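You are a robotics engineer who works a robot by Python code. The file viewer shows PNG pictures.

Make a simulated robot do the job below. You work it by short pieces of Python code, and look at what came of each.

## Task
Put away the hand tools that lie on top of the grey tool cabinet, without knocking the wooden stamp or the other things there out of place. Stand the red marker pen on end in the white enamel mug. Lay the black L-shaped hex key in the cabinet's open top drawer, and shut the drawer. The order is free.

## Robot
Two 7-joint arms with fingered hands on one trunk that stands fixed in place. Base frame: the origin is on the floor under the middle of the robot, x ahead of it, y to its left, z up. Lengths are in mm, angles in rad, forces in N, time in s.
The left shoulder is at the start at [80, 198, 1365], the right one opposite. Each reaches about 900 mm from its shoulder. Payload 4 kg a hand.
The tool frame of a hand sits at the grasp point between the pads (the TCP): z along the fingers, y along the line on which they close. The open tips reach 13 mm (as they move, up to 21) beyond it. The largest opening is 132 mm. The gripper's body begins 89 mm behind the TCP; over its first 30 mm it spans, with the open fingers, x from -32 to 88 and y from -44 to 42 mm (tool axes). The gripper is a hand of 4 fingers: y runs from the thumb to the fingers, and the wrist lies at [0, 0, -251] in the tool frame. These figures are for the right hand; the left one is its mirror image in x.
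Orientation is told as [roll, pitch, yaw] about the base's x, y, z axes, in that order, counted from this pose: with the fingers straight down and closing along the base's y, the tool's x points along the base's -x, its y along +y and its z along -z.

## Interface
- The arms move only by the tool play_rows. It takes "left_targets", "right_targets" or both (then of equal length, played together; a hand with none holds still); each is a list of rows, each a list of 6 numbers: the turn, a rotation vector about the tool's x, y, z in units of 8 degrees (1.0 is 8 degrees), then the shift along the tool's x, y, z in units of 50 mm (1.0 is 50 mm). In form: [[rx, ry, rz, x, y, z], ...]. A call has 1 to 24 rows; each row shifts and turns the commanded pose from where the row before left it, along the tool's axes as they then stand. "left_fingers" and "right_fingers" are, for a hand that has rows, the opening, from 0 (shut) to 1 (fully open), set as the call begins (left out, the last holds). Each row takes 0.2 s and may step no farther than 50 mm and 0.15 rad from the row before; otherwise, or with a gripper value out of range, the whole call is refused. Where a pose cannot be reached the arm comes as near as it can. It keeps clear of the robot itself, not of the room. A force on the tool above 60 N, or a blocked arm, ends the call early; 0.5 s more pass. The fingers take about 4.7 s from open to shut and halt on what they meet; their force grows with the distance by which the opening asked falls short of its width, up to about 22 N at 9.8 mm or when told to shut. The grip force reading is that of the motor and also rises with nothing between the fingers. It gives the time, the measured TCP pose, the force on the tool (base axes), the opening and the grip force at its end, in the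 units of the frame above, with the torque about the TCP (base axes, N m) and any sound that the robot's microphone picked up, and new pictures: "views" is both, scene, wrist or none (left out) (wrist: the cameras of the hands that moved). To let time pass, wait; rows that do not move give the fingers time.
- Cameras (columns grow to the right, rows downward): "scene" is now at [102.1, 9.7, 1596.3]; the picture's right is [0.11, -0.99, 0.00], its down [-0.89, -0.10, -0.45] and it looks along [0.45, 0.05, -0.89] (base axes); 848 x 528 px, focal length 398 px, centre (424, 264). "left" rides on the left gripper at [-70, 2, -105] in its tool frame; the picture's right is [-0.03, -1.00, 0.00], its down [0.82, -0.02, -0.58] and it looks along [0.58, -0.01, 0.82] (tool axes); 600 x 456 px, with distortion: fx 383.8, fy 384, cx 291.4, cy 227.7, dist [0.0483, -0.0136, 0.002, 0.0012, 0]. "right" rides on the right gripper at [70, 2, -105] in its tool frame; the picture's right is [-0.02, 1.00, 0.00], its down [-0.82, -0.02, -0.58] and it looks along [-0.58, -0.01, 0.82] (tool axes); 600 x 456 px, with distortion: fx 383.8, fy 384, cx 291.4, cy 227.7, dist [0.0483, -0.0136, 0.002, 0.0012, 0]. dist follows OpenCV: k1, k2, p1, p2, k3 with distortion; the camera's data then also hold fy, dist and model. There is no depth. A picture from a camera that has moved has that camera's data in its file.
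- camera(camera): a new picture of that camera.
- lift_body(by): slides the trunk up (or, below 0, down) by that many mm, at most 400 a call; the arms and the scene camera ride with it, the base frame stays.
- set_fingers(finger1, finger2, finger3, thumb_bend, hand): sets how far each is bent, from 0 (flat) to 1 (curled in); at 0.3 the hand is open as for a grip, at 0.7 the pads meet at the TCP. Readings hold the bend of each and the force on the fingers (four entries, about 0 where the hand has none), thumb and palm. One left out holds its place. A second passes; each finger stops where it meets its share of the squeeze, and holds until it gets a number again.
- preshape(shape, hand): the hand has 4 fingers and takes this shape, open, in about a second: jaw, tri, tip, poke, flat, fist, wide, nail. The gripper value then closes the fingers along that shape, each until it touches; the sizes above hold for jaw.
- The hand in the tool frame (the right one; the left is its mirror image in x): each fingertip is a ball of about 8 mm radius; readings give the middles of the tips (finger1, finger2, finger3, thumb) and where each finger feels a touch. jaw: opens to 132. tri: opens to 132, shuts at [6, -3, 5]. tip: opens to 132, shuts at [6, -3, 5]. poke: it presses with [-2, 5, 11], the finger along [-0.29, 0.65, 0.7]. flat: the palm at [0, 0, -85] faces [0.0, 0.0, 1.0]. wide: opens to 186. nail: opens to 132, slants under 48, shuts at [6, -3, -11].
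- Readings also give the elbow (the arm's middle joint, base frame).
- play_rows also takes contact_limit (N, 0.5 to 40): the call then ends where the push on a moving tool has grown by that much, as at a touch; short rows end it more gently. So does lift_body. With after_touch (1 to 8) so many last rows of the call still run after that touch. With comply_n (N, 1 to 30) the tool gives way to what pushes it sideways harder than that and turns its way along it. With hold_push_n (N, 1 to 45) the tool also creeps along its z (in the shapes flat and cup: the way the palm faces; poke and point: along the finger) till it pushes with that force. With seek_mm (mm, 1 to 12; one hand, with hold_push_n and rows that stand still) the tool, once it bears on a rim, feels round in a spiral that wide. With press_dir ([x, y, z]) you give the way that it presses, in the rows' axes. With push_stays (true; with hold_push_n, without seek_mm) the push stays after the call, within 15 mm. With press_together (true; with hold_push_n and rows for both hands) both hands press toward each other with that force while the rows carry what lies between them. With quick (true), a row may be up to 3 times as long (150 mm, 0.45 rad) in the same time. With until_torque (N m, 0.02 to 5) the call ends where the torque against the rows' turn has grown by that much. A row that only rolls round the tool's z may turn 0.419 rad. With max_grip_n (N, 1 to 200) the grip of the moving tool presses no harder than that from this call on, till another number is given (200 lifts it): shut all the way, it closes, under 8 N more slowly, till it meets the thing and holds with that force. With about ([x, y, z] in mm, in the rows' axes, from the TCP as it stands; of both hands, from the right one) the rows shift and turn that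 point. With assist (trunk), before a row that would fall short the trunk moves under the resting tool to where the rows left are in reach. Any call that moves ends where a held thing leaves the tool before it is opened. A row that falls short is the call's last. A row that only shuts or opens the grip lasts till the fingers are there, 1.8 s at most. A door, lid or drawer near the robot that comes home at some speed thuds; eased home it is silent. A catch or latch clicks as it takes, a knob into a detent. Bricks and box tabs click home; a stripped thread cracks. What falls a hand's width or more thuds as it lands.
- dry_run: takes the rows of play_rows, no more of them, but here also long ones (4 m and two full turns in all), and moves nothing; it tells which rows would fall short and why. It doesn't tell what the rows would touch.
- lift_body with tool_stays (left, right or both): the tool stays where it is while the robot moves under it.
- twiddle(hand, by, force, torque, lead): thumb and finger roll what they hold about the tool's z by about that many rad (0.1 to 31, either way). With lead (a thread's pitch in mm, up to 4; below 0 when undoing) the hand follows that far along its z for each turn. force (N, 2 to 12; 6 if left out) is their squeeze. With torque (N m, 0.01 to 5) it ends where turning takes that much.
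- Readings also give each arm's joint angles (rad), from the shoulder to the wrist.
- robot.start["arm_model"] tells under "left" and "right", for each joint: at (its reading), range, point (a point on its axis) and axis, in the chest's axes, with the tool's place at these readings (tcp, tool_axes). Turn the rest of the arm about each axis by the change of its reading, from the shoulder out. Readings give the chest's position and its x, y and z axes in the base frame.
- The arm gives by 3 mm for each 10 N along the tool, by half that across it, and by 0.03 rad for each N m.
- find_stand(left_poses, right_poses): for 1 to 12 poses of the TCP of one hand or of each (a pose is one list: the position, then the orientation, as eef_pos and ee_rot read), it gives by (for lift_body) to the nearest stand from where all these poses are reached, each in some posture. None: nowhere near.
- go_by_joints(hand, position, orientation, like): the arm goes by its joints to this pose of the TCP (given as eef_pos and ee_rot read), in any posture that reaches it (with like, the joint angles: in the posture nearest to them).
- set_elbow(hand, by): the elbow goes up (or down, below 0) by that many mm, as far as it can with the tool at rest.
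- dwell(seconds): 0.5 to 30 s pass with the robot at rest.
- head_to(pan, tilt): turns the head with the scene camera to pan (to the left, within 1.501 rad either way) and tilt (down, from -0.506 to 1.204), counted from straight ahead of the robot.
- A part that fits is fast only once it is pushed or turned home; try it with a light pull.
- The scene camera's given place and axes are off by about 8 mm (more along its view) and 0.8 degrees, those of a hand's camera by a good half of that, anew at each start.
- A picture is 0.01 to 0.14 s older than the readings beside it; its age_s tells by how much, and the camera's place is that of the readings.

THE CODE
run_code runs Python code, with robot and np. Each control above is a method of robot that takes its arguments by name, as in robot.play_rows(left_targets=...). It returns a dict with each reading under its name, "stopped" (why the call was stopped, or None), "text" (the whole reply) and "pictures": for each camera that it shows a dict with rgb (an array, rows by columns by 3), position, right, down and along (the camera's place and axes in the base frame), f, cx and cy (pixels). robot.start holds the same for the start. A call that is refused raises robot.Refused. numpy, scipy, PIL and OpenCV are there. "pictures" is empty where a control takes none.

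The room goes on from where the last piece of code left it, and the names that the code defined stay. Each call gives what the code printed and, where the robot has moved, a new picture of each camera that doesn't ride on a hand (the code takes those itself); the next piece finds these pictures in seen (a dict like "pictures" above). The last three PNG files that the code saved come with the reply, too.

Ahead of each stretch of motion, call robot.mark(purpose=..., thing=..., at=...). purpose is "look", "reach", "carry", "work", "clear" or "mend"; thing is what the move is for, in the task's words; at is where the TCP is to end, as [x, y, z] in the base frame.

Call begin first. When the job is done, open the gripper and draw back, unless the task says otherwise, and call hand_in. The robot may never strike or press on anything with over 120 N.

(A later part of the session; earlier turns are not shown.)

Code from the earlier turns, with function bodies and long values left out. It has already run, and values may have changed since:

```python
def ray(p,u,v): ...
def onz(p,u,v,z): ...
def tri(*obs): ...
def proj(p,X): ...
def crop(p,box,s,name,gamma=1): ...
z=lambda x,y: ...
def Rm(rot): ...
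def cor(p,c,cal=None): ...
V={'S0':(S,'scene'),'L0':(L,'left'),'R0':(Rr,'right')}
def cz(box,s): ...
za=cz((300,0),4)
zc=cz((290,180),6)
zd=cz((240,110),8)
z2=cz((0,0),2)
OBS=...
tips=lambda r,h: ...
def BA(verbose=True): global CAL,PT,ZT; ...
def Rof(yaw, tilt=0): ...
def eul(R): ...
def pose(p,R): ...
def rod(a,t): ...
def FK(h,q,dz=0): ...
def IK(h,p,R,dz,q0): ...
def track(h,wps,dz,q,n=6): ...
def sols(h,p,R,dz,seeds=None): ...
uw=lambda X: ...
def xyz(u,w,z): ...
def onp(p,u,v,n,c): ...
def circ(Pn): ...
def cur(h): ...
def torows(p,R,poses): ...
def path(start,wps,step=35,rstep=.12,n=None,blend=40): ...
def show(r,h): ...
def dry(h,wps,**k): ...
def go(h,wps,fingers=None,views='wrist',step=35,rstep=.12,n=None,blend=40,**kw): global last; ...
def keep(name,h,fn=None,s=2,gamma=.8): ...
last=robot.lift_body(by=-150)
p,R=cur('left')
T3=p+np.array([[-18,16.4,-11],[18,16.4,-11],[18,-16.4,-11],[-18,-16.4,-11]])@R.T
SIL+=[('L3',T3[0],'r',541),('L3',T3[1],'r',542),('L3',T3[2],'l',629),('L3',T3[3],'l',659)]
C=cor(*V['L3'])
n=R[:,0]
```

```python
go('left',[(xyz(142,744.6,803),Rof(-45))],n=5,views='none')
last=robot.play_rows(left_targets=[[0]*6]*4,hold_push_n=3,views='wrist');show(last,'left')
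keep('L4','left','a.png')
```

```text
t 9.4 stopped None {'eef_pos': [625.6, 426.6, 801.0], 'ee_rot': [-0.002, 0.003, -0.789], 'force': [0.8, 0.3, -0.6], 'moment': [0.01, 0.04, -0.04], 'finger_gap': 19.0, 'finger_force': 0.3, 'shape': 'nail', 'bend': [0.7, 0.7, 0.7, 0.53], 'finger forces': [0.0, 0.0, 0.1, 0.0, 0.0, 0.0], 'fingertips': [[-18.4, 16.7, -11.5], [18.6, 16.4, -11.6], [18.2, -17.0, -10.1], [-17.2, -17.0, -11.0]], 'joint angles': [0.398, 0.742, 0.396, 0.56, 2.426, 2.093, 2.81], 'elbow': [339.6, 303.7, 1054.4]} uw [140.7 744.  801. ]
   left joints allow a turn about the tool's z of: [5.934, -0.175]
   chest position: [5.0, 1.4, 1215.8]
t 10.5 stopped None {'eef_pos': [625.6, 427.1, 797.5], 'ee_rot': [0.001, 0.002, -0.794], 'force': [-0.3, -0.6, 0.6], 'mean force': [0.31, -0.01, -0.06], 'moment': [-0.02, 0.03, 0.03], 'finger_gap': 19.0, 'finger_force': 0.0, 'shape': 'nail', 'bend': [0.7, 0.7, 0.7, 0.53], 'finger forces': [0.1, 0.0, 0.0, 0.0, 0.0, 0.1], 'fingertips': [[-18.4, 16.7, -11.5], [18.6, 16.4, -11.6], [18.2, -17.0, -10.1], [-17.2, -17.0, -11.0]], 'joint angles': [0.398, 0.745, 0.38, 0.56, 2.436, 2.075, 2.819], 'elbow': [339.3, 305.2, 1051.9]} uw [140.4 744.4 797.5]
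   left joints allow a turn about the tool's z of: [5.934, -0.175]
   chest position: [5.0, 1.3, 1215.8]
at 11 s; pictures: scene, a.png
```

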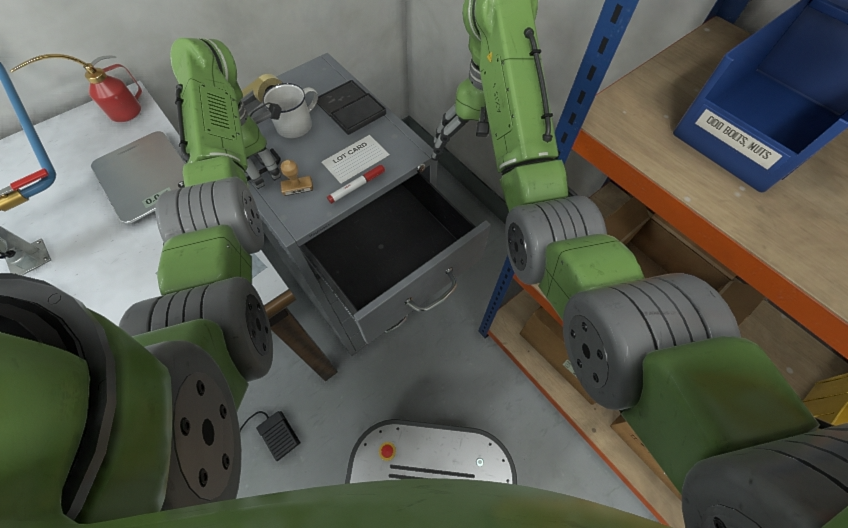

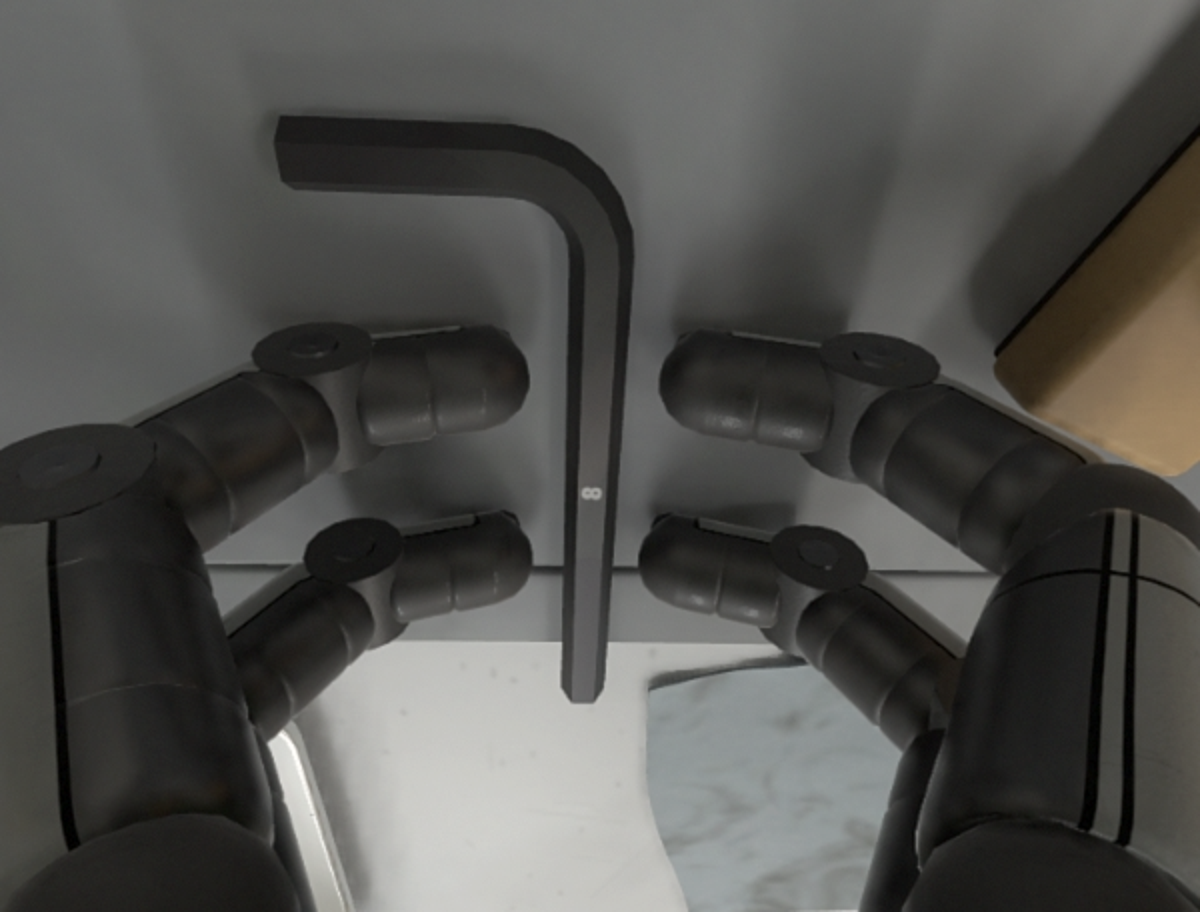

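```python
last=robot.play_rows(left_targets=[[0]*6]*6,hold_push_n=3);show(last,'left')
```

```text
t 11.9 stopped None {'eef_pos': [626.0, 427.0, 797.6], 'ee_rot': [0.001, 0.001, -0.794], 'force': [-0.8, -0.4, 3.4], 'mean force': [-0.23, -0.11, 2.92], 'moment': [-0.06, 0.0, -0.03], 'finger_gap': 18.6, 'finger_force': 0.0, 'shape': 'nail', 'bend': [0.7, 0.7, 0.7, 0.55], 'finger forces': [0.8, 0.0, 0.8, 0.0, 1.7, 0.0], 'fingertips': [[-18.4, 16.7, -11.5], [18.6, 16.4, -11.6], [18.2, -17.0, -10.1], [-17.9, -16.7, -10.6]], 'touch': [[-18.8, 16.2, -2.8], None, [17.9, -15.9, -2.5], [-19.4, -15.9, -2.7]], 'joint angles': [0.398, 0.75, 0.375, 0.559, 2.44, 2.07, 2.822], 'elbow': [338.1, 306.9, 1052.2]} uw [140.7 744.6 797.6]
   left joints allow a turn about the tool's z of: [5.934, -0.175]
   chest position: [4.3, 1.0, 1215.8]
at 12 s; pictures: scene
```

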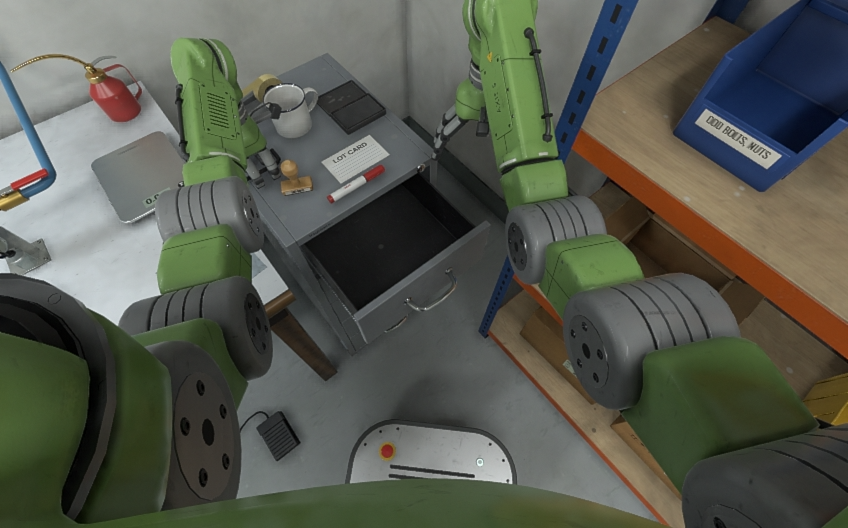

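```python
last=robot.play_rows(left_targets=[[0]*6],left_fingers=0,max_grip_n=6,hold_push_n=3);show(last,'left')
keep('L5','left','a.png')
```

```text
t 13.1 stopped None {'eef_pos': [625.6, 427.3, 796.8], 'ee_rot': [-0.001, 0.003, -0.79], 'force': [1.0, -0.1, 3.0], 'moment': [0.04, 0.02, 0.03], 'finger_gap': 5.5, 'finger_force': 4.5, 'shape': 'nail', 'bend': [0.74, 0.74, 0.74, 0.58], 'finger forces': [3.1, 3.8, 4.0, 0.0, 2.4, 0.0], 'fingertips': [[-18.6, 9.0, -12.5], [18.4, 9.4, -10.5], [17.9, -10.4, -10.2], [-17.3, -11.2, -13.0]], 'touch': [[-18.5, 3.5, -8.2], [18.5, 4.2, -7.8], [19.1, -4.6, -7.8], [-19.5, -5.2, -7.6]], 'joint angles': [0.398, 0.75, 0.374, 0.557, 2.44, 2.07, 2.824], 'elbow': [338.1, 306.9, 1052.2]} uw [140.2 744.5 796.8]
   left joints allow a turn about the tool's z of: [5.934, -0.175]
   chest position: [4.8, 1.2, 1215.8]
at 13 s; pictures: scene, a.png
```

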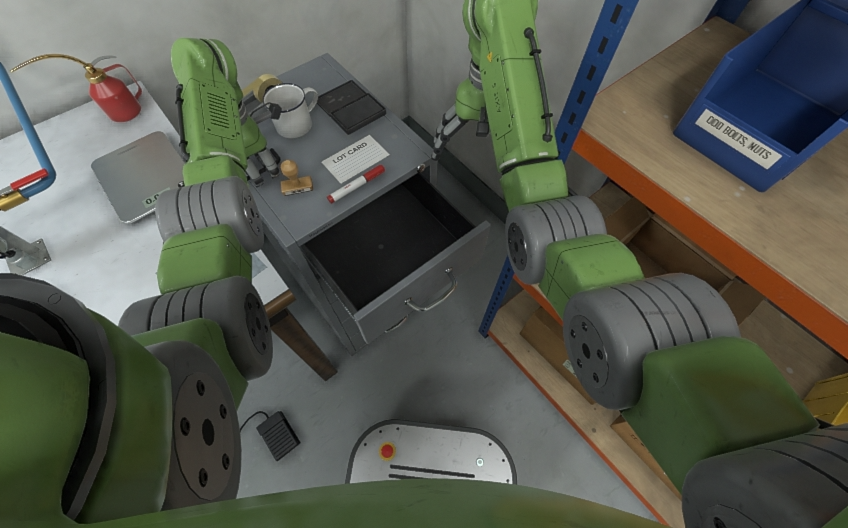

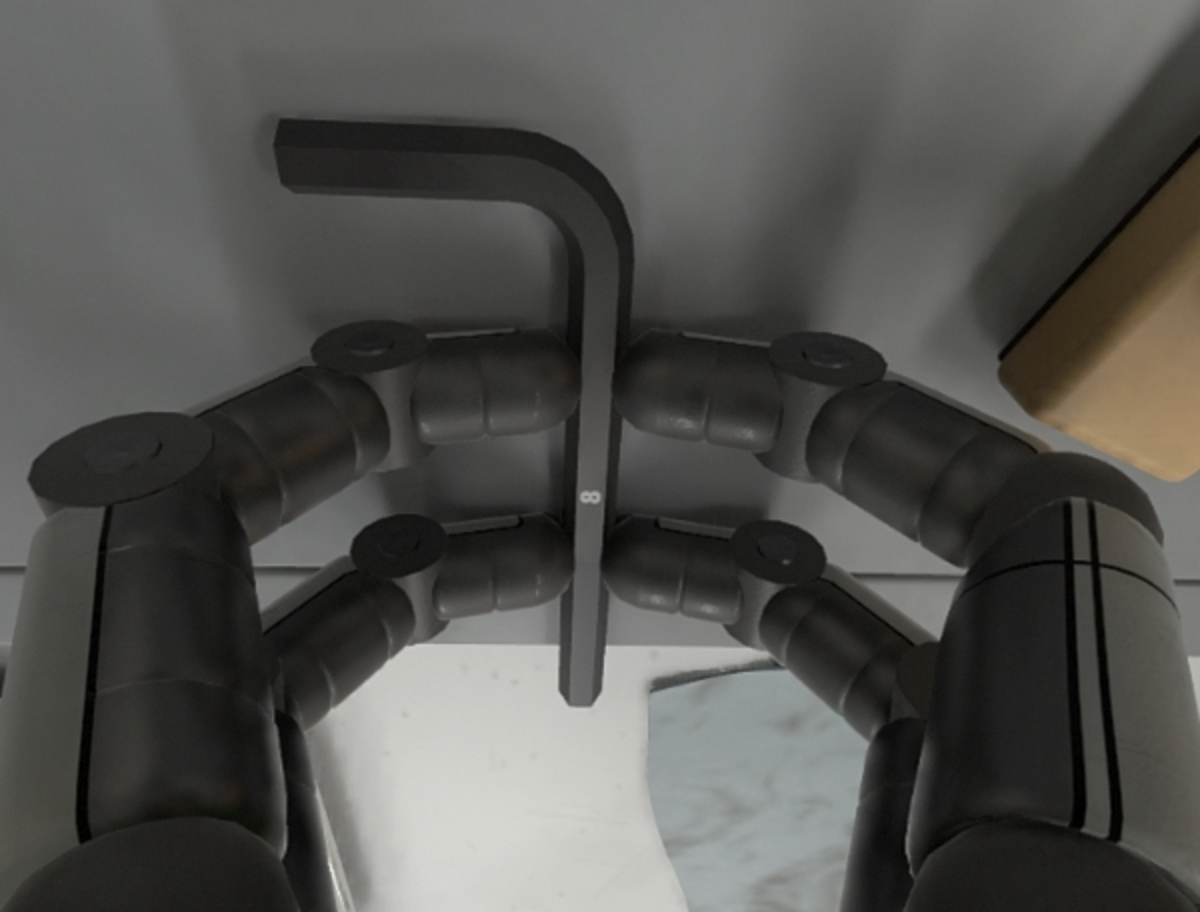

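```python
robot.mark(purpose='carry',thing='black L-shaped hex key',at=[float(a) for a in xyz(275,458,640).round()])
last=robot.play_rows(left_targets=[[0,0,0,0,0,-.1]]+[[0,0,0,0,0,-.16]]*3);show(last,'left')
keep('L6','left','a.png')
```

```text
t 14.3 stopped None {'eef_pos': [625.9, 426.9, 825.1], 'ee_rot': [0.001, 0.002, -0.791], 'force': [-0.2, 0.2, -0.9], 'moment': [-0.01, 0.01, 0.02], 'finger_gap': 4.6, 'finger_force': 6.1, 'shape': 'nail', 'bend': [0.74, 0.74, 0.74, 0.59], 'finger forces': [2.7, 3.7, 4.4, 0.0, 2.1, 0.0], 'fingertips': [[-18.5, 9.0, -11.3], [17.8, 9.1, -11.5], [17.9, -10.4, -10.2], [-17.7, -10.5, -12.1]], 'touch': [[-15.3, 3.0, -5.8], [20.0, 3.6, -6.7], [16.8, -3.5, -7.2], [-19.6, -4.5, -7.3]], 'joint angles': [0.398, 0.733, 0.452, 0.564, 2.381, 2.171, 2.763], 'elbow': [339.7, 307.7, 1060.9]} uw [140.7 744.4 825.1]
   left joints allow a turn about the tool's z of: [5.934, -0.175]
   chest position: [5.1, 1.5, 1215.8]
at 14 s; pictures: scene, a.png
```

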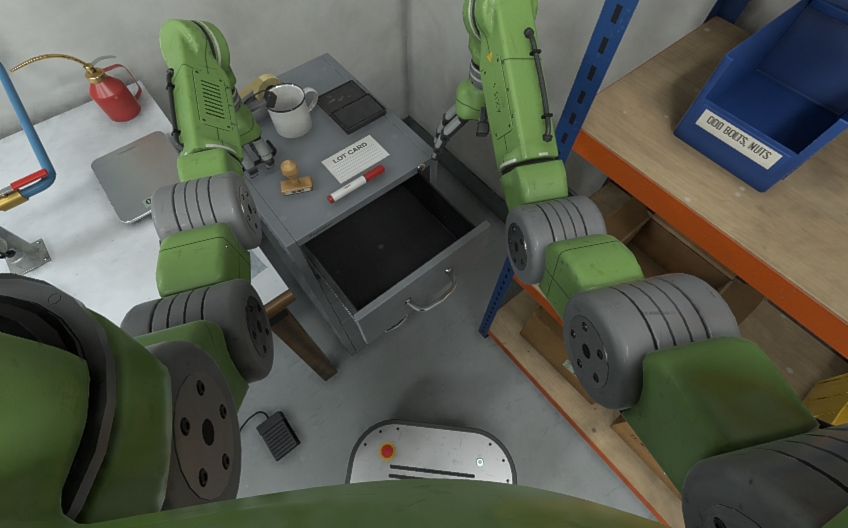

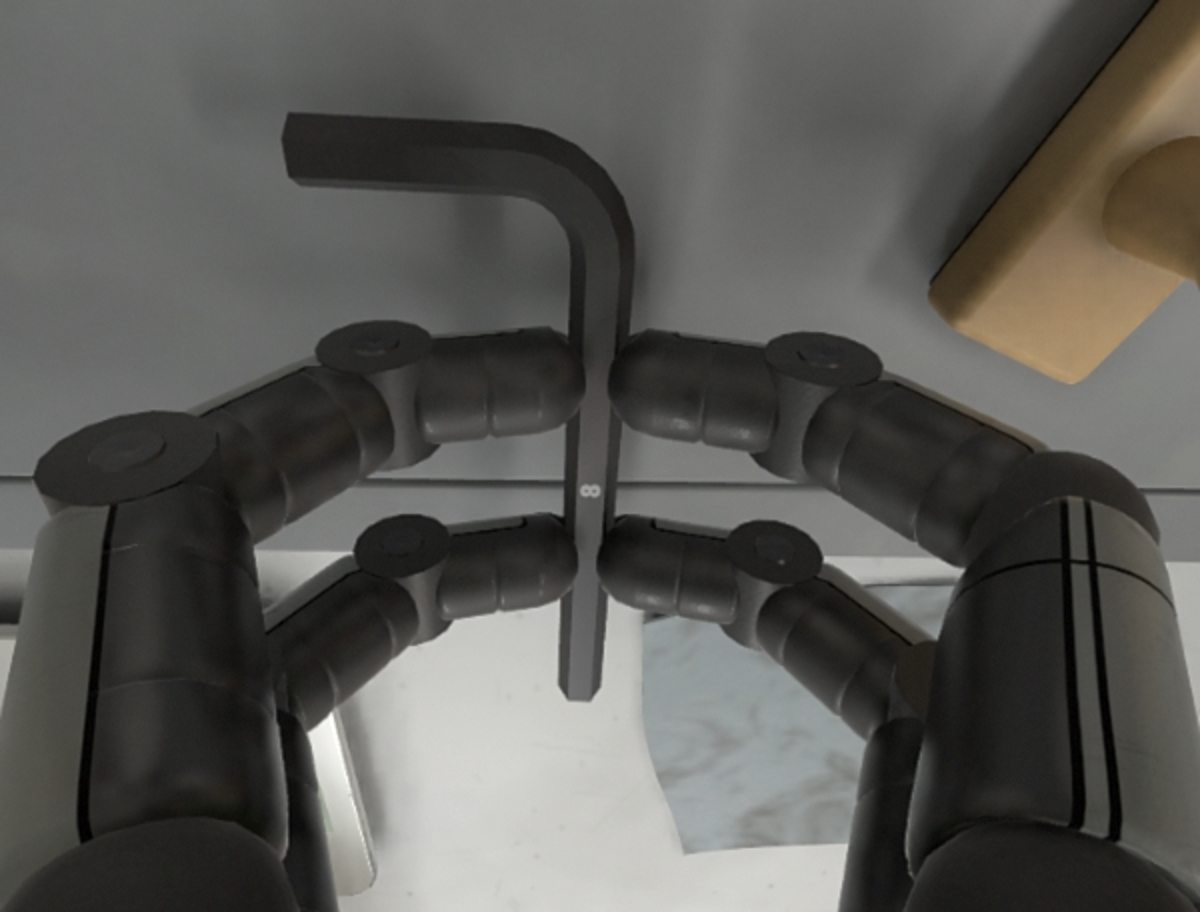

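```python
wp=[(xyz(141,744,922),Rof(-45)),(xyz(200,590,915),Rof(-62)),(xyz(245,461,860),Rof(-78)),(xyz(245,461,790),Rof(-78))]
dry('left',wp+[(xyz(245,461,635),Rof(-78))],blend=30)
print(track('left',[cur('left')]+wp+[(xyz(245,461,635),Rof(-78))],-149,np.array(last['left_joint angles'])))
print([uw(p).round(0).tolist() for p,_ in path(cur('left'),wp,step=28,blend=30)])
```

```text
21 every row is in reach
left fingertips at the last pose, as now bent (base frame): [[512.0, 137.0, 645.0], [505.0, 172.0, 645.0], [486.0, 168.0, 645.0], [494.0, 133.0, 646.0]]
(0.0, [([0.4, 0.79, 0.65, 0.45, 2.22, 2.42, 2.61], 0.0), ([0.16, 0.14, 1.35, 0.52, 2.01, 2.68, 2.34], 0.0), ([-0.11, -0.25, 1.43, 0.8, 2.06, 2.62, 2.38], 0.0), ([-0.11, -0.22, 1.17, 0.93, 2.23, 2.4, 2.55], 0.0), ([-0.11, -0.07, 0.72, 0.88, 2.56, 1.85, 2.87], 0.0)])
[[141.0, 744.0, 834.0], [141.0, 744.0, 852.0], [141.0, 744.0, 878.0], [142.0, 742.0, 903.0], [146.0, 731.0, 918.0], [154.0, 710.0, 920.0], [164.0, 685.0, 919.0], [173.0, 660.0, 918.0], [182.0, 636.0, 917.0], [192.0, 611.0, 916.0], [201.0, 587.0, 911.0], [209.0, 563.0, 904.0], [218.0, 540.0, 894.0], [226.0, 516.0, 884.0], [234.0, 493.0, 874.0], [241.0, 473.0, 861.0], [244.0, 463.0, 842.0], [245.0, 461.0, 817.0], [245.0, 461.0, 799.0], [245.0, 461.0, 790.0]]
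at 14 s; pictures: scene
```

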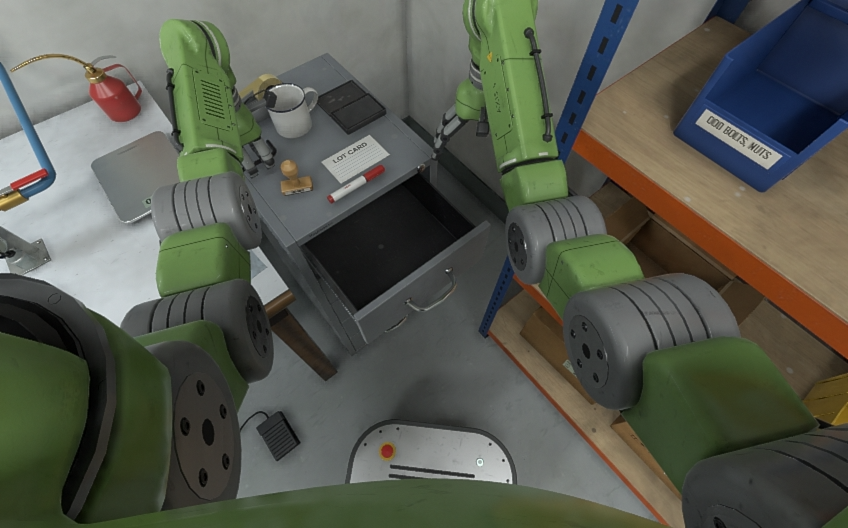

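```python
wp=[(xyz(141,744,930),Rof(-45)),(xyz(200,590,925),Rof(-62)),(xyz(245,461,860),Rof(-78)),(xyz(245,461,780),Rof(-78))]
go('left',wp,step=28,blend=30)
keep('L7','left','a.png',gamma=.6)
```

```text
t 19.4 stopped None {'eef_pos': [501.1, 153.4, 780.0], 'ee_rot': [-0.004, 0.003, -1.36], 'force': [0.4, 0.0, -2.2], 'moment': [0.01, 0.06, 0.0], 'finger_gap': 4.4, 'finger_force': 6.2, 'shape': 'nail', 'bend': [0.74, 0.74, 0.74, 0.59], 'finger forces': [2.7, 4.7, 5.5, 0.1, 1.8, 0.0], 'fingertips': [[-18.5, 9.0, -11.3], [17.8, 9.1, -11.5], [17.9, -10.4, -10.2], [-18.2, -10.3, -10.7]], 'touch': [[-15.9, 3.0, -6.3], [19.9, 3.1, -5.6], [17.6, -4.3, -6.7], [-19.0, -4.0, -8.0]], 'joint angles': [-0.106, -0.239, 1.18, 0.911, 2.264, 2.351, 2.583], 'elbow': [199.9, 184.2, 983.6]} uw [245.9 462.8 780. ]
   left joints allow a turn about the tool's z of: [5.76, -0.698]
   chest position: [3.2, 1.4, 1215.9]
at 19 s; pictures: scene, a.png
```

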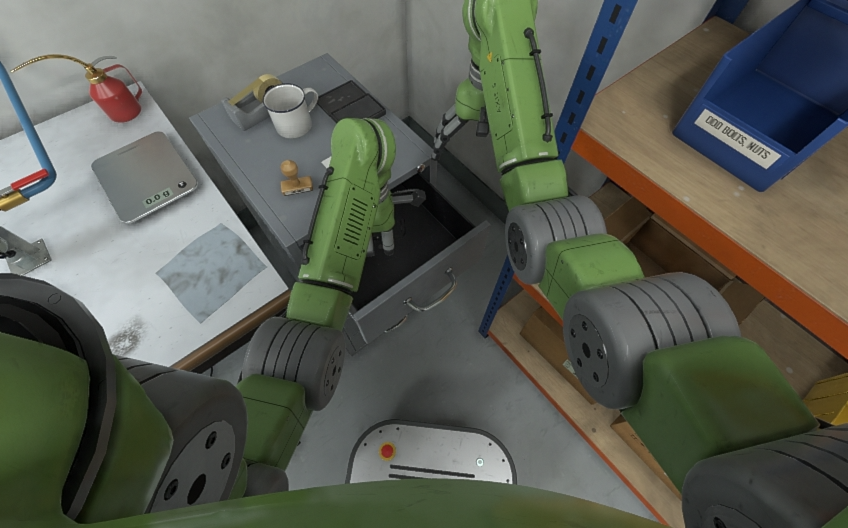

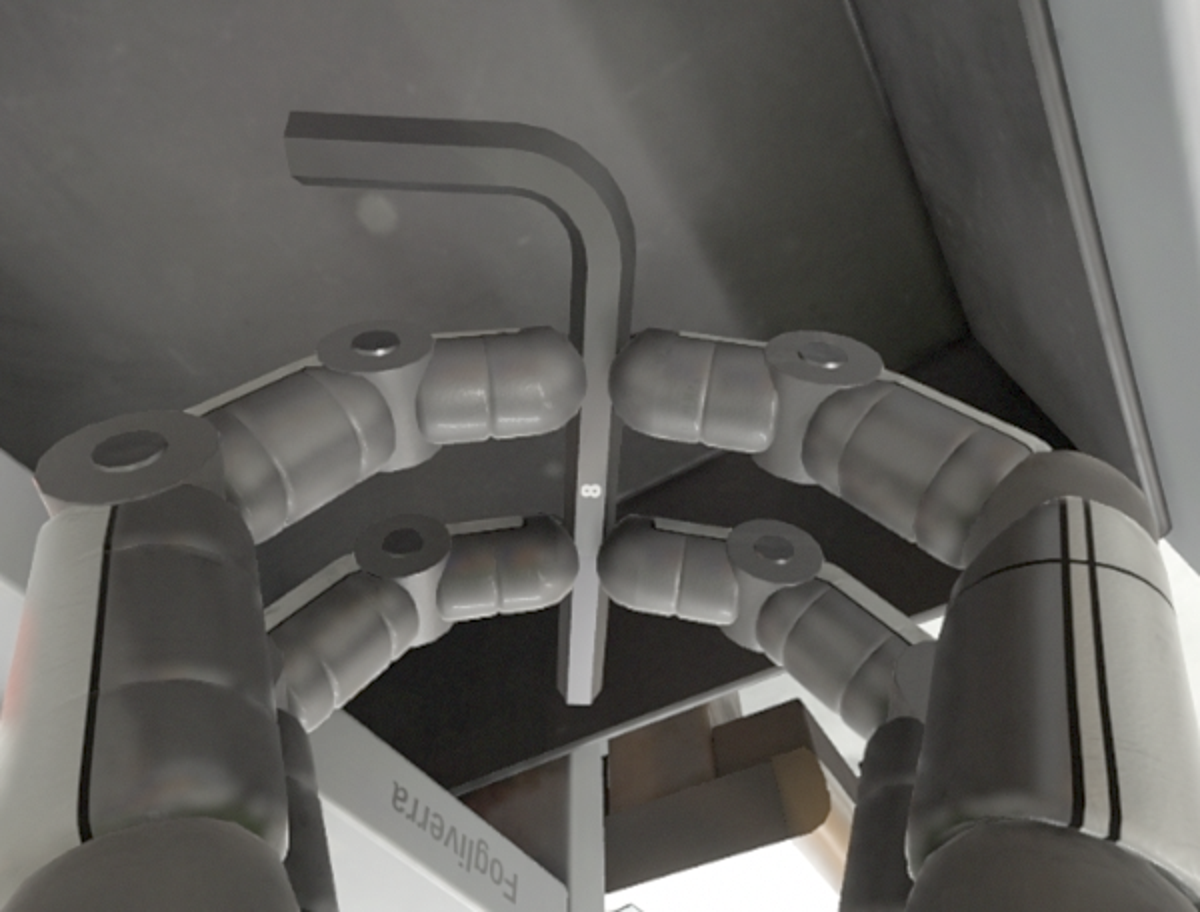

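```python
C=cor(*V['L7'])
X=tri((C,*z2(377,214)),(cor(*V['S0']),*zc(578,567)),(cor(*V['S2']),*z2(762,493)));print(uw(X[0]),X[1])
print(uw(onz(C,*z2(968,335),X[0][2])),uw(onz(C,*z2(850,0),X[0][2])),uw(onz(C,*z2(1025,0),755)),uw(onz(C,*z2(1160,0),777)))
```

```text
[275.3 525.  639.6] [0.6, 0.3, 0.3]
[132.  373.3 639.6] [252.3 373.5 639.6] [265.4 375.4 755. ] [264.  369.6 777. ]
at 19 s; pictures: none, as the robot has not moved
```

```python
go('left',[(xyz(246,463,652),Rof(-78))],step=25,views='none')
if last['stopped'] is None:
    go('left',[(xyz(246,463,635),Rof(-78))],n=7,contact_limit=3)
keep('L8','left','a.png',gamma=.6)
```

```text
t 21.5 stopped None {'eef_pos': [500.5, 153.2, 652.4], 'ee_rot': [0.001, 0.001, -1.359], 'force': [0.1, 0.3, 0.2], 'moment': [0.04, 0.0, 0.01], 'finger_gap': 4.4, 'finger_force': 5.9, 'shape': 'nail', 'bend': [0.74, 0.74, 0.74, 0.59], 'finger forces': [2.7, 4.3, 5.4, 0.0, 1.8, 0.0], 'fingertips': [[-18.5, 9.0, -11.3], [17.8, 9.1, -11.5], [17.9, -10.4, -10.2], [-18.2, -10.3, -10.7]], 'touch': [[-16.1, 2.8, -4.4], [19.8, 3.2, -5.6], [16.8, -3.9, -6.9], [-19.9, -4.3, -7.6]], 'joint angles': [-0.11, -0.106, 0.768, 0.918, 2.519, 1.916, 2.845], 'elbow': [192.5, 185.7, 936.3]} uw [245.6 462.2 652.4]
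   left joints allow a turn about the tool's z of: [5.934, -0.175]
   chest position: [3.3, 1.4, 1215.9]
t 23.3 stopped stopped in row 7 (left hand): the force on the tool changed by as much as was asked; the commanded pose now lies on the row's line, as far along as the tool got {'eef_pos': [502.5, 154.7, 638.3], 'ee_rot': [0.003, 0.0, -1.359], 'force': [-0.2, 0.1, -0.3], 'moment': [0.0, 0.0, 0.01], 'finger_gap': 4.5, 'finger_force': 6.0, 'shape': 'nail', 'bend': [0.74, 0.74, 0.74, 0.59], 'finger forces': [3.5, 4.4, 5.5, 0.1, 2.4, 0.0], 'fingertips': [[-17.6, 7.6, -11.4], [17.8, 9.1, -11.5], [17.9, -10.4, -10.2], [-18.2, -10.3, -10.7]], 'touch': [[-15.4, 3.3, -6.3], [20.5, 2.5, -6.2], [16.7, -3.6, -7.2], [-18.8, -3.9, -7.8]], 'joint angles': [-0.106, -0.08, 0.723, 0.902, 2.546, 1.866, 2.868], 'elbow': [195.1, 184.4, 932.7]} uw [245.9 464.7 638.3]
   left joints allow a turn about the tool's z of: [5.934, -0.175]
   chest position: [3.5, 1.4, 1215.8]
   stopped in row 7 (left hand): the force on the tool changed by as much as was asked; the commanded pose now lies on the row's line, as far along as the tool got
at 23 s; pictures: scene, a.png
```

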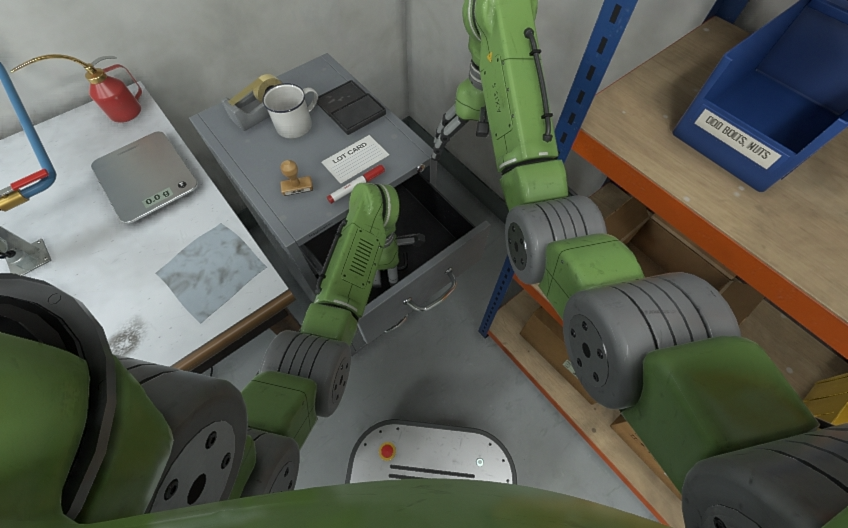

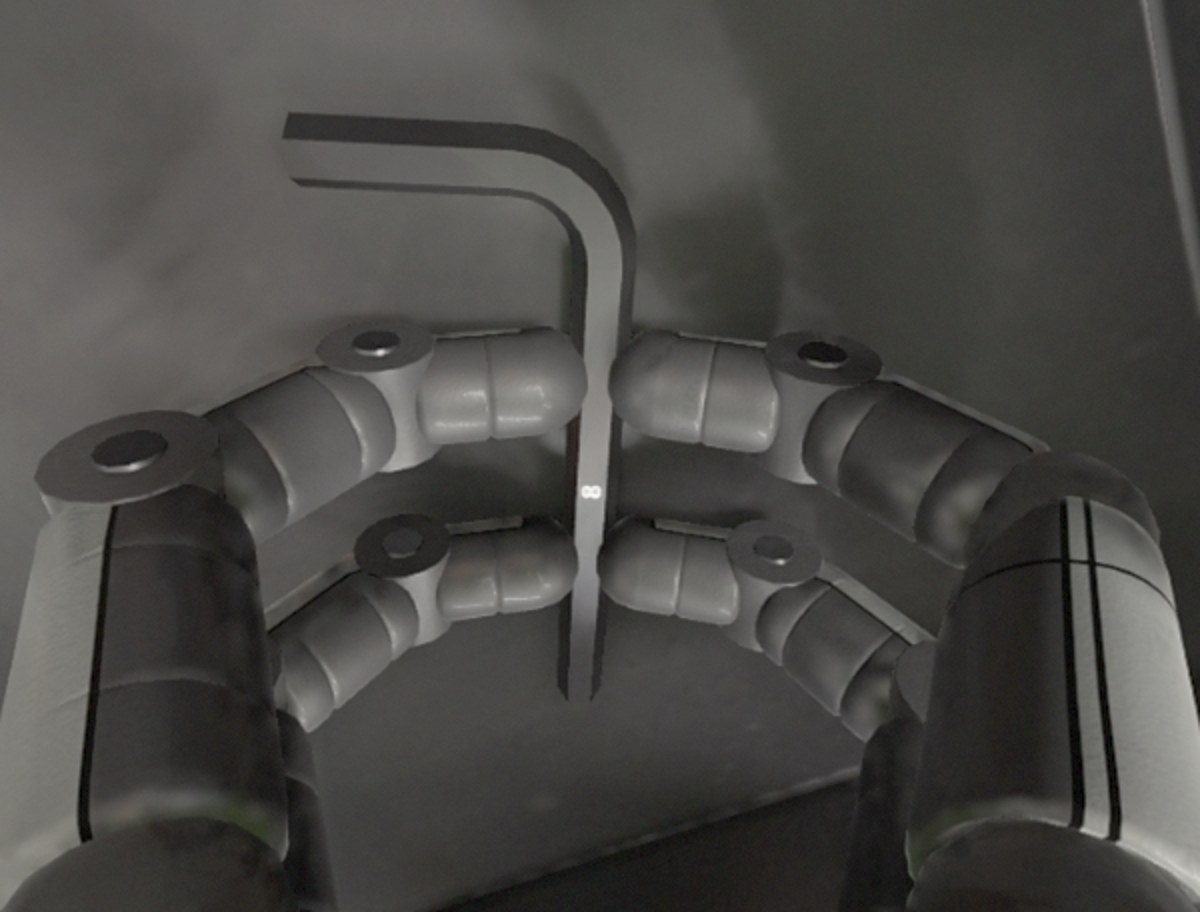

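```python
C={k:cor(*V[k]) for k in V}
X=tri((C['L1'],*z2(779,126)),(C['L2'],*z2(893,245)),(C['L3'],*z2(988,346)),(C['L4'],*z2(1170,474)));print('stamp base top corner',uw(X[0]),X[1]);zb_=X[0][2]
print([uw(onz(C['L2'],*z2(*q),zb_)) for q in [(1072,12),(812,200)]])
print([uw(onz(C['S0'],*zd(*q),zb_)) for q in [(486,903),(686,858),(703,925),(497,972)]])
S2c=C['S2']
crop(V['S2'][0],(265,140,405,220),9,'a.png',.8)
for v,q in [('S0',zd(826,1024)),('S0',zd(1192,795)),('S2',z2(659,399)),('S2',z2(768,337)),('R0',za(838,288)),('R0',za(1073,100))]: print(v,uw(onz(C[v],*q,809.5)))
for q in [(1055,66),(1107,127),(1140,0),(1200,57),(828,243),(885,303)]: print(uw(onz(C['R0'],*za(*q),809.5)))
o,d1=ray(C['R0'],*za(1056,66));o,d2=ray(C['R0'],*za(1107,126));print('dia',np.linalg.norm(d1-d2)*np.linalg.norm(PT['ring']-o))
```

```text
stamp base top corner [146.4 658.6 814.1] [0.7, 0.8, 0.3, 0.6]
[array([200.8, 632.3, 814.1]), array([157.3, 682.2, 814.1])]
[array([157. , 685. , 814.1]), array([212.3, 661.5, 814.1]), array([203.3, 637.8, 814.1]), array([147. , 661.7, 814.1])]
S0 [213.7 588.8 809.5]
S0 [346.5 587.9 809.5]
S2 [212.4 588.2 809.5]
S2 [346.2 585.1 809.5]
R0 [346.7 587.8 809.5]
R0 [298.1 588.5 809.5]
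[297.8 580.  809.5]
[295.7 598.2 809.5]
[282.1 580.7 809.5]
[278.4 599.  809.5]
[343.7 577.9 809.5]
[341.5 598.  809.5]
dia 15.526588672977299
at 23 s; pictures: a.png
```

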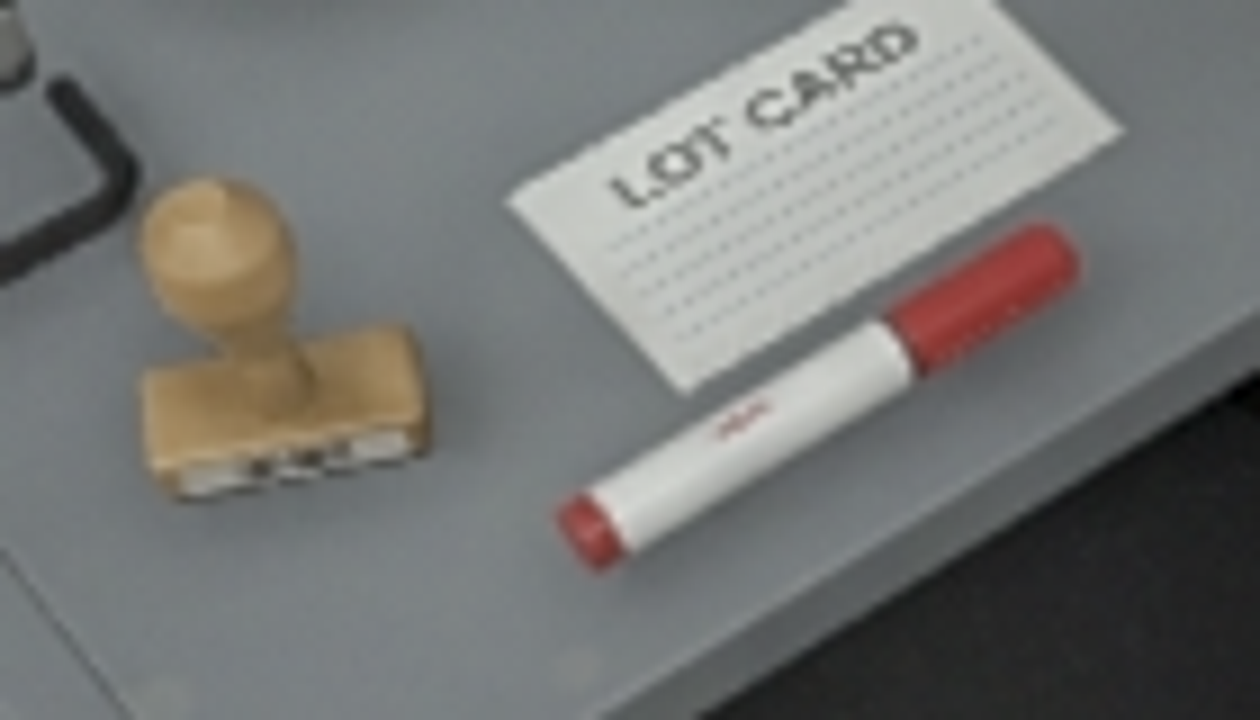

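```python
print('card corner',uw(onz(S2c,*cz((265,140),9)(683,395),800)))
robot.mark(purpose='clear',thing='black L-shaped hex key',at=[float(a) for a in xyz(246,464,760).round()])
last=robot.play_rows(left_targets=[[0]*6],left_fingers=0.15);show(last,'left')
go('left',[(xyz(246,464,760),Rof(-78))],fingers=0.21,n=6)
keep('L9','left','a.png',gamma=.6)
if last['stopped'] is None and max(last['left_finger forces'])<.6:
    robot.mark(purpose='reach',thing='red marker pen',at=[float(a) for a in xyz(241,589,798).round()])
    go('left',[(xyz(245,475,855),Rof(-70)),(xyz(241,589,860),Rof(-45.5))],step=32,blend=30)
    keep('L10','left','b.png')
```

```text
card corner [255.3 615.1 800. ]
t 24.8 stopped None {'eef_pos': [502.3, 154.7, 638.3], 'ee_rot': [0.003, 0.001, -1.359], 'force': [0.6, -0.4, -0.7], 'mean force': [0.06, 0.04, 0.11], 'moment': [-0.02, -0.01, 0.02], 'finger_gap': 19.4, 'finger_force': 0.1, 'shape': 'nail', 'bend': [0.7, 0.7, 0.7, 0.54], 'finger forces': [0.0, 0.0, 0.0, 0.0, 0.0, 0.0], 'fingertips': [[-17.5, 16.7, -11.0], [17.7, 18.0, -10.8], [18.1, -16.8, -11.1], [-18.4, -16.8, -11.4]], 'joint angles': [-0.106, -0.08, 0.723, 0.901, 2.545, 1.866, 2.868], 'elbow': [195.1, 184.4, 932.7]} uw [245.8 464.6 638.3]
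   left joints allow a turn about the tool's z of: [5.934, -0.175]
   chest position: [3.2, 1.4, 1215.9]
t 26.3 stopped None {'eef_pos': [501.0, 153.4, 760.6], 'ee_rot': [0.002, 0.0, -1.369], 'force': [0.7, 0.1, 1.1], 'moment': [0.03, 0.01, -0.04], 'finger_gap': 26.7, 'finger_force': 0.0, 'shape': 'nail', 'bend': [0.67, 0.67, 0.67, 0.5], 'finger forces': [0.1, 0.1, 0.0, 0.0, 0.0, 0.1], 'fingertips': [[-17.8, 22.6, -11.2], [18.3, 21.6, -11.0], [17.4, -21.6, -11.0], [-18.1, -22.2, -10.8]], 'joint angles': [-0.106, -0.202, 1.059, 0.981, 2.288, 2.32, 2.597], 'elbow': [197.9, 185.7, 970.3]} uw [245.8 462.7 760.6]
   left joints allow a turn about the tool's z of: [5.76, -0.524]
   chest position: [3.1, 1.4, 1215.9]
t 28.7 stopped None {'eef_pos': [586.1, 246.3, 859.9], 'ee_rot': [-0.002, -0.002, -0.79], 'force': [-0.6, -0.3, -0.5], 'moment': [0.02, 0.01, -0.02], 'finger_gap': 26.7, 'finger_force': 0.1, 'shape': 'nail', 'bend': [0.67, 0.67, 0.67, 0.5], 'finger forces': [0.1, 0.0, 0.0, 0.0, 0.0, 0.0], 'fingertips': [[-17.8, 22.6, -11.2], [18.3, 21.6, -11.0], [17.4, -21.6, -11.0], [-18.1, -22.2, -10.8]], 'joint angles': [0.098, 0.227, 1.014, 0.712, 2.121, 2.548, 2.803], 'elbow': [286.5, 217.9, 1033.0]} uw [240.3 588.6 859.9]
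   left joints allow a turn about the tool's z of: [6.109, -0.349]
   chest position: [2.9, 0.1, 1217.0]
at 29 s; pictures: scene, a.png, b.png
```

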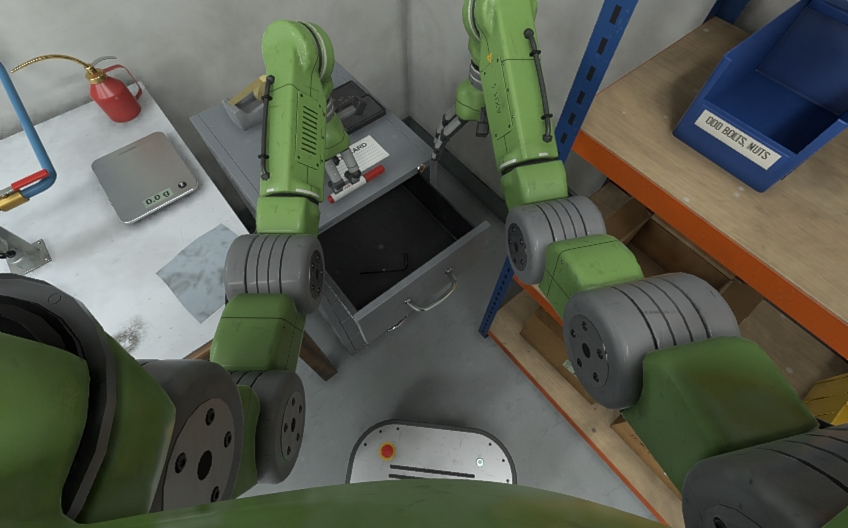

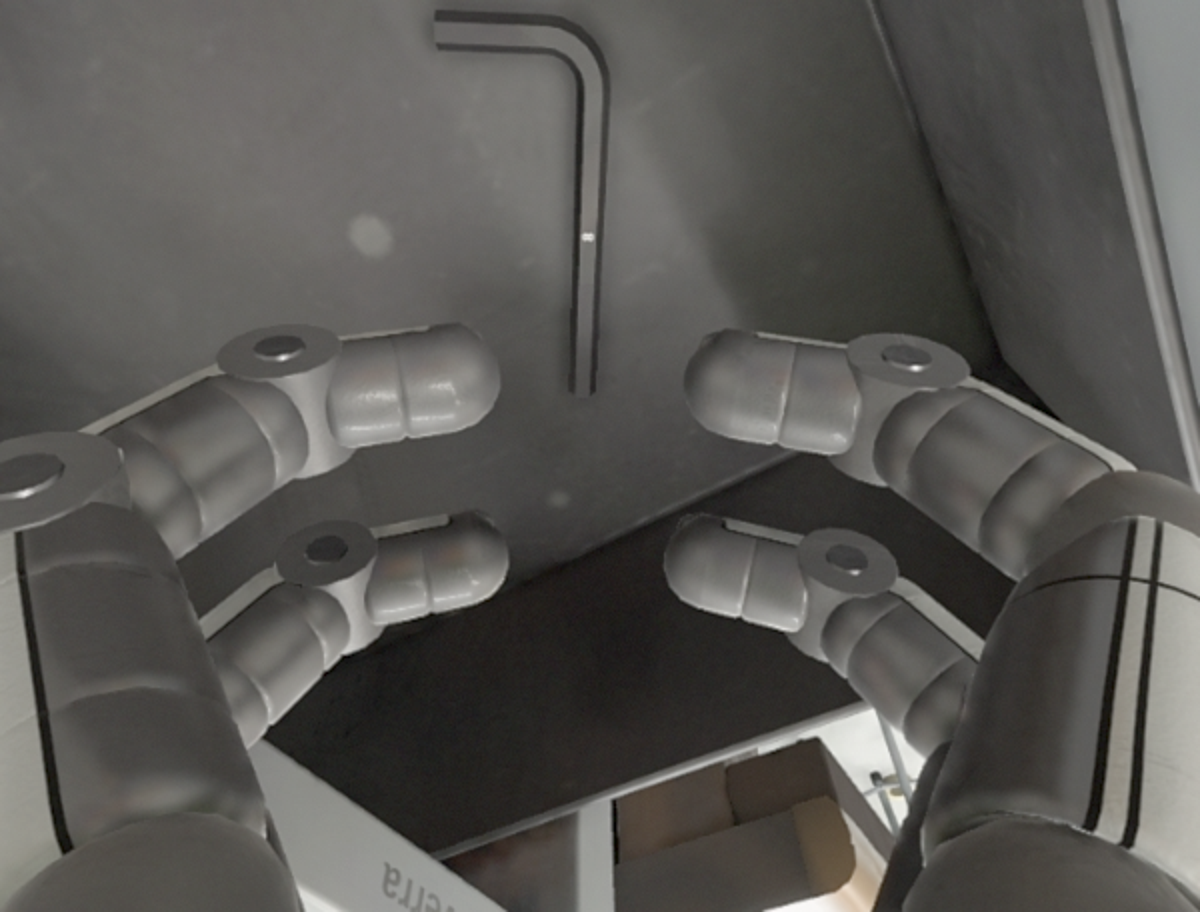

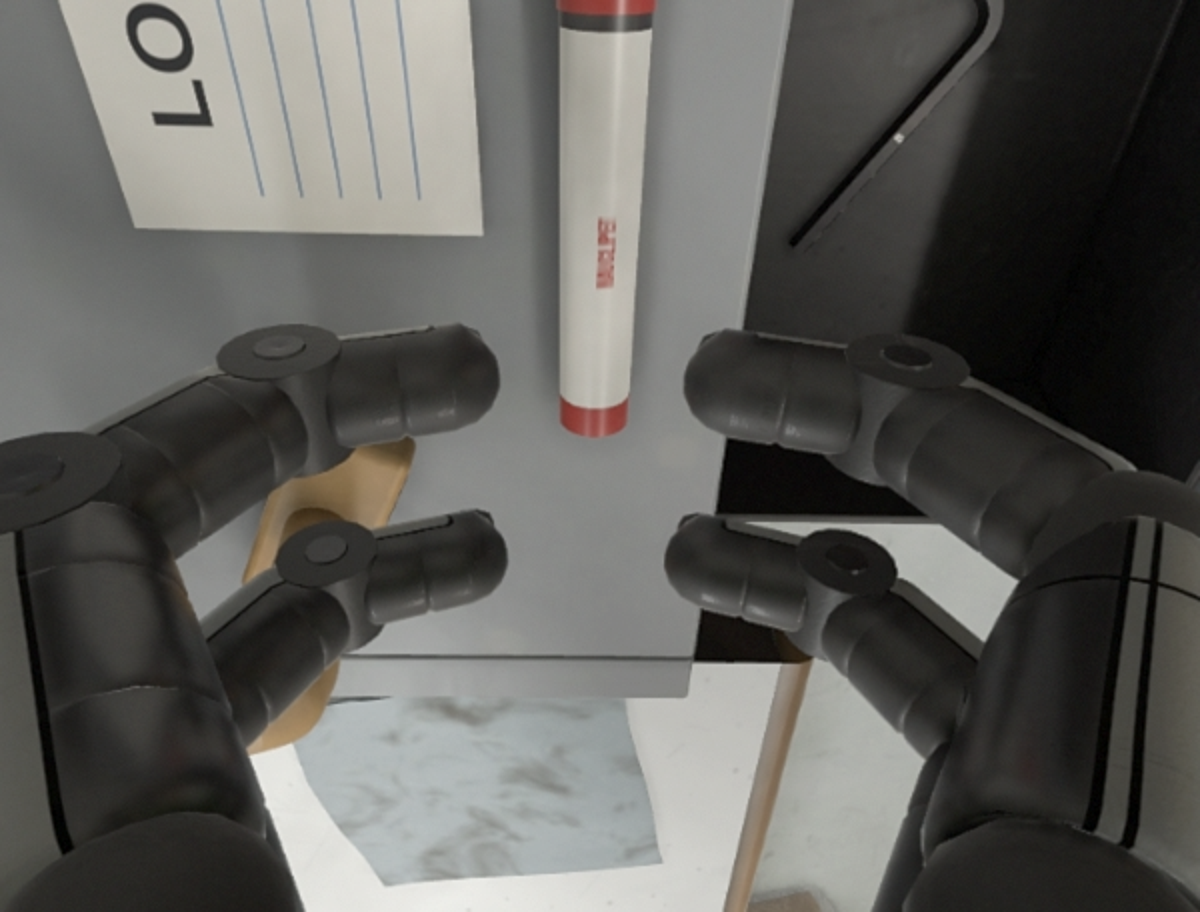

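```python
c=cor(*V['L10'])
for a,b in [((560,30),(652,30)),((560,220),(641,220)),((560,398),(629,398)),((561,420),(626,420))]:
    A,B=onz(c,*z2(*a),808.5),onz(c,*z2(*b),808.5);print(uw((A+B)/2),np.linalg.norm(A-B).round(1))
print('end',uw(onz(c,*z2(593,437),816)),'card',uw(onz(c,*z2(483,236),800)))
FL_=np.diag([-1,-1,1.]);RM=Rof(50,75)@FL_;MUG=np.array([767,394,800.])
D=np.array([np.cos(np.radians(50)),np.sin(np.radians(50)),0])
tipT=np.array([-107,0,-11.5])
fin=MUG+3*D+[0,0,6]-RM@tipT;print(fin)
wp=[(xyz(240,588,798),Rof(-45.5)),(xyz(240,590,890),Rof(-45.5)),(fin+[0,0,105]-25*D,RM),(fin+[0,0,90],RM),(fin,RM)]
dry('left',wp,step=45,rstep=.14,n=24)
print(track('left',[cur('left')]+wp,-149,np.array(last['left_joint angles'])))
crop(V['S2'][0],(240,65,340,150),12,'a.png',.8)
```

```text
[296.7 587.8 808.5] 16.9
[261.8 587.5 808.5] 17.1
[218.  587.4 808.5] 16.9
[211.6 587.5 808.5] 16.3
end [211.6 587.7 816. ] card [254.8 613.6 800. ]
[793.86966935 426.02202498 906.37764439]
24 every row is in reach
left fingertips at the last pose, as now bent (base frame): [[801.0, 400.0, 891.0], [807.0, 407.0, 926.0], [773.0, 435.0, 926.0], [767.0, 428.0, 891.0]]
(0.0, [([0.09, 0.24, 0.81, 0.79, 2.27, 2.34, 2.96], 0.0), ([0.1, 0.26, 1.1, 0.62, 2.07, 2.61, 2.75], 0.0), ([0.04, 0.41, 0.82, 0.58, 1.78, 1.13, 2.33], 0.0), ([0.07, 0.51, 0.71, 0.52, 1.78, 1.05, 2.41], 0.0), ([0.07, 0.59, 0.45, 0.48, 1.63, 0.95, 2.71], 0.0)])
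at 29 s; pictures: scene, a.png
```

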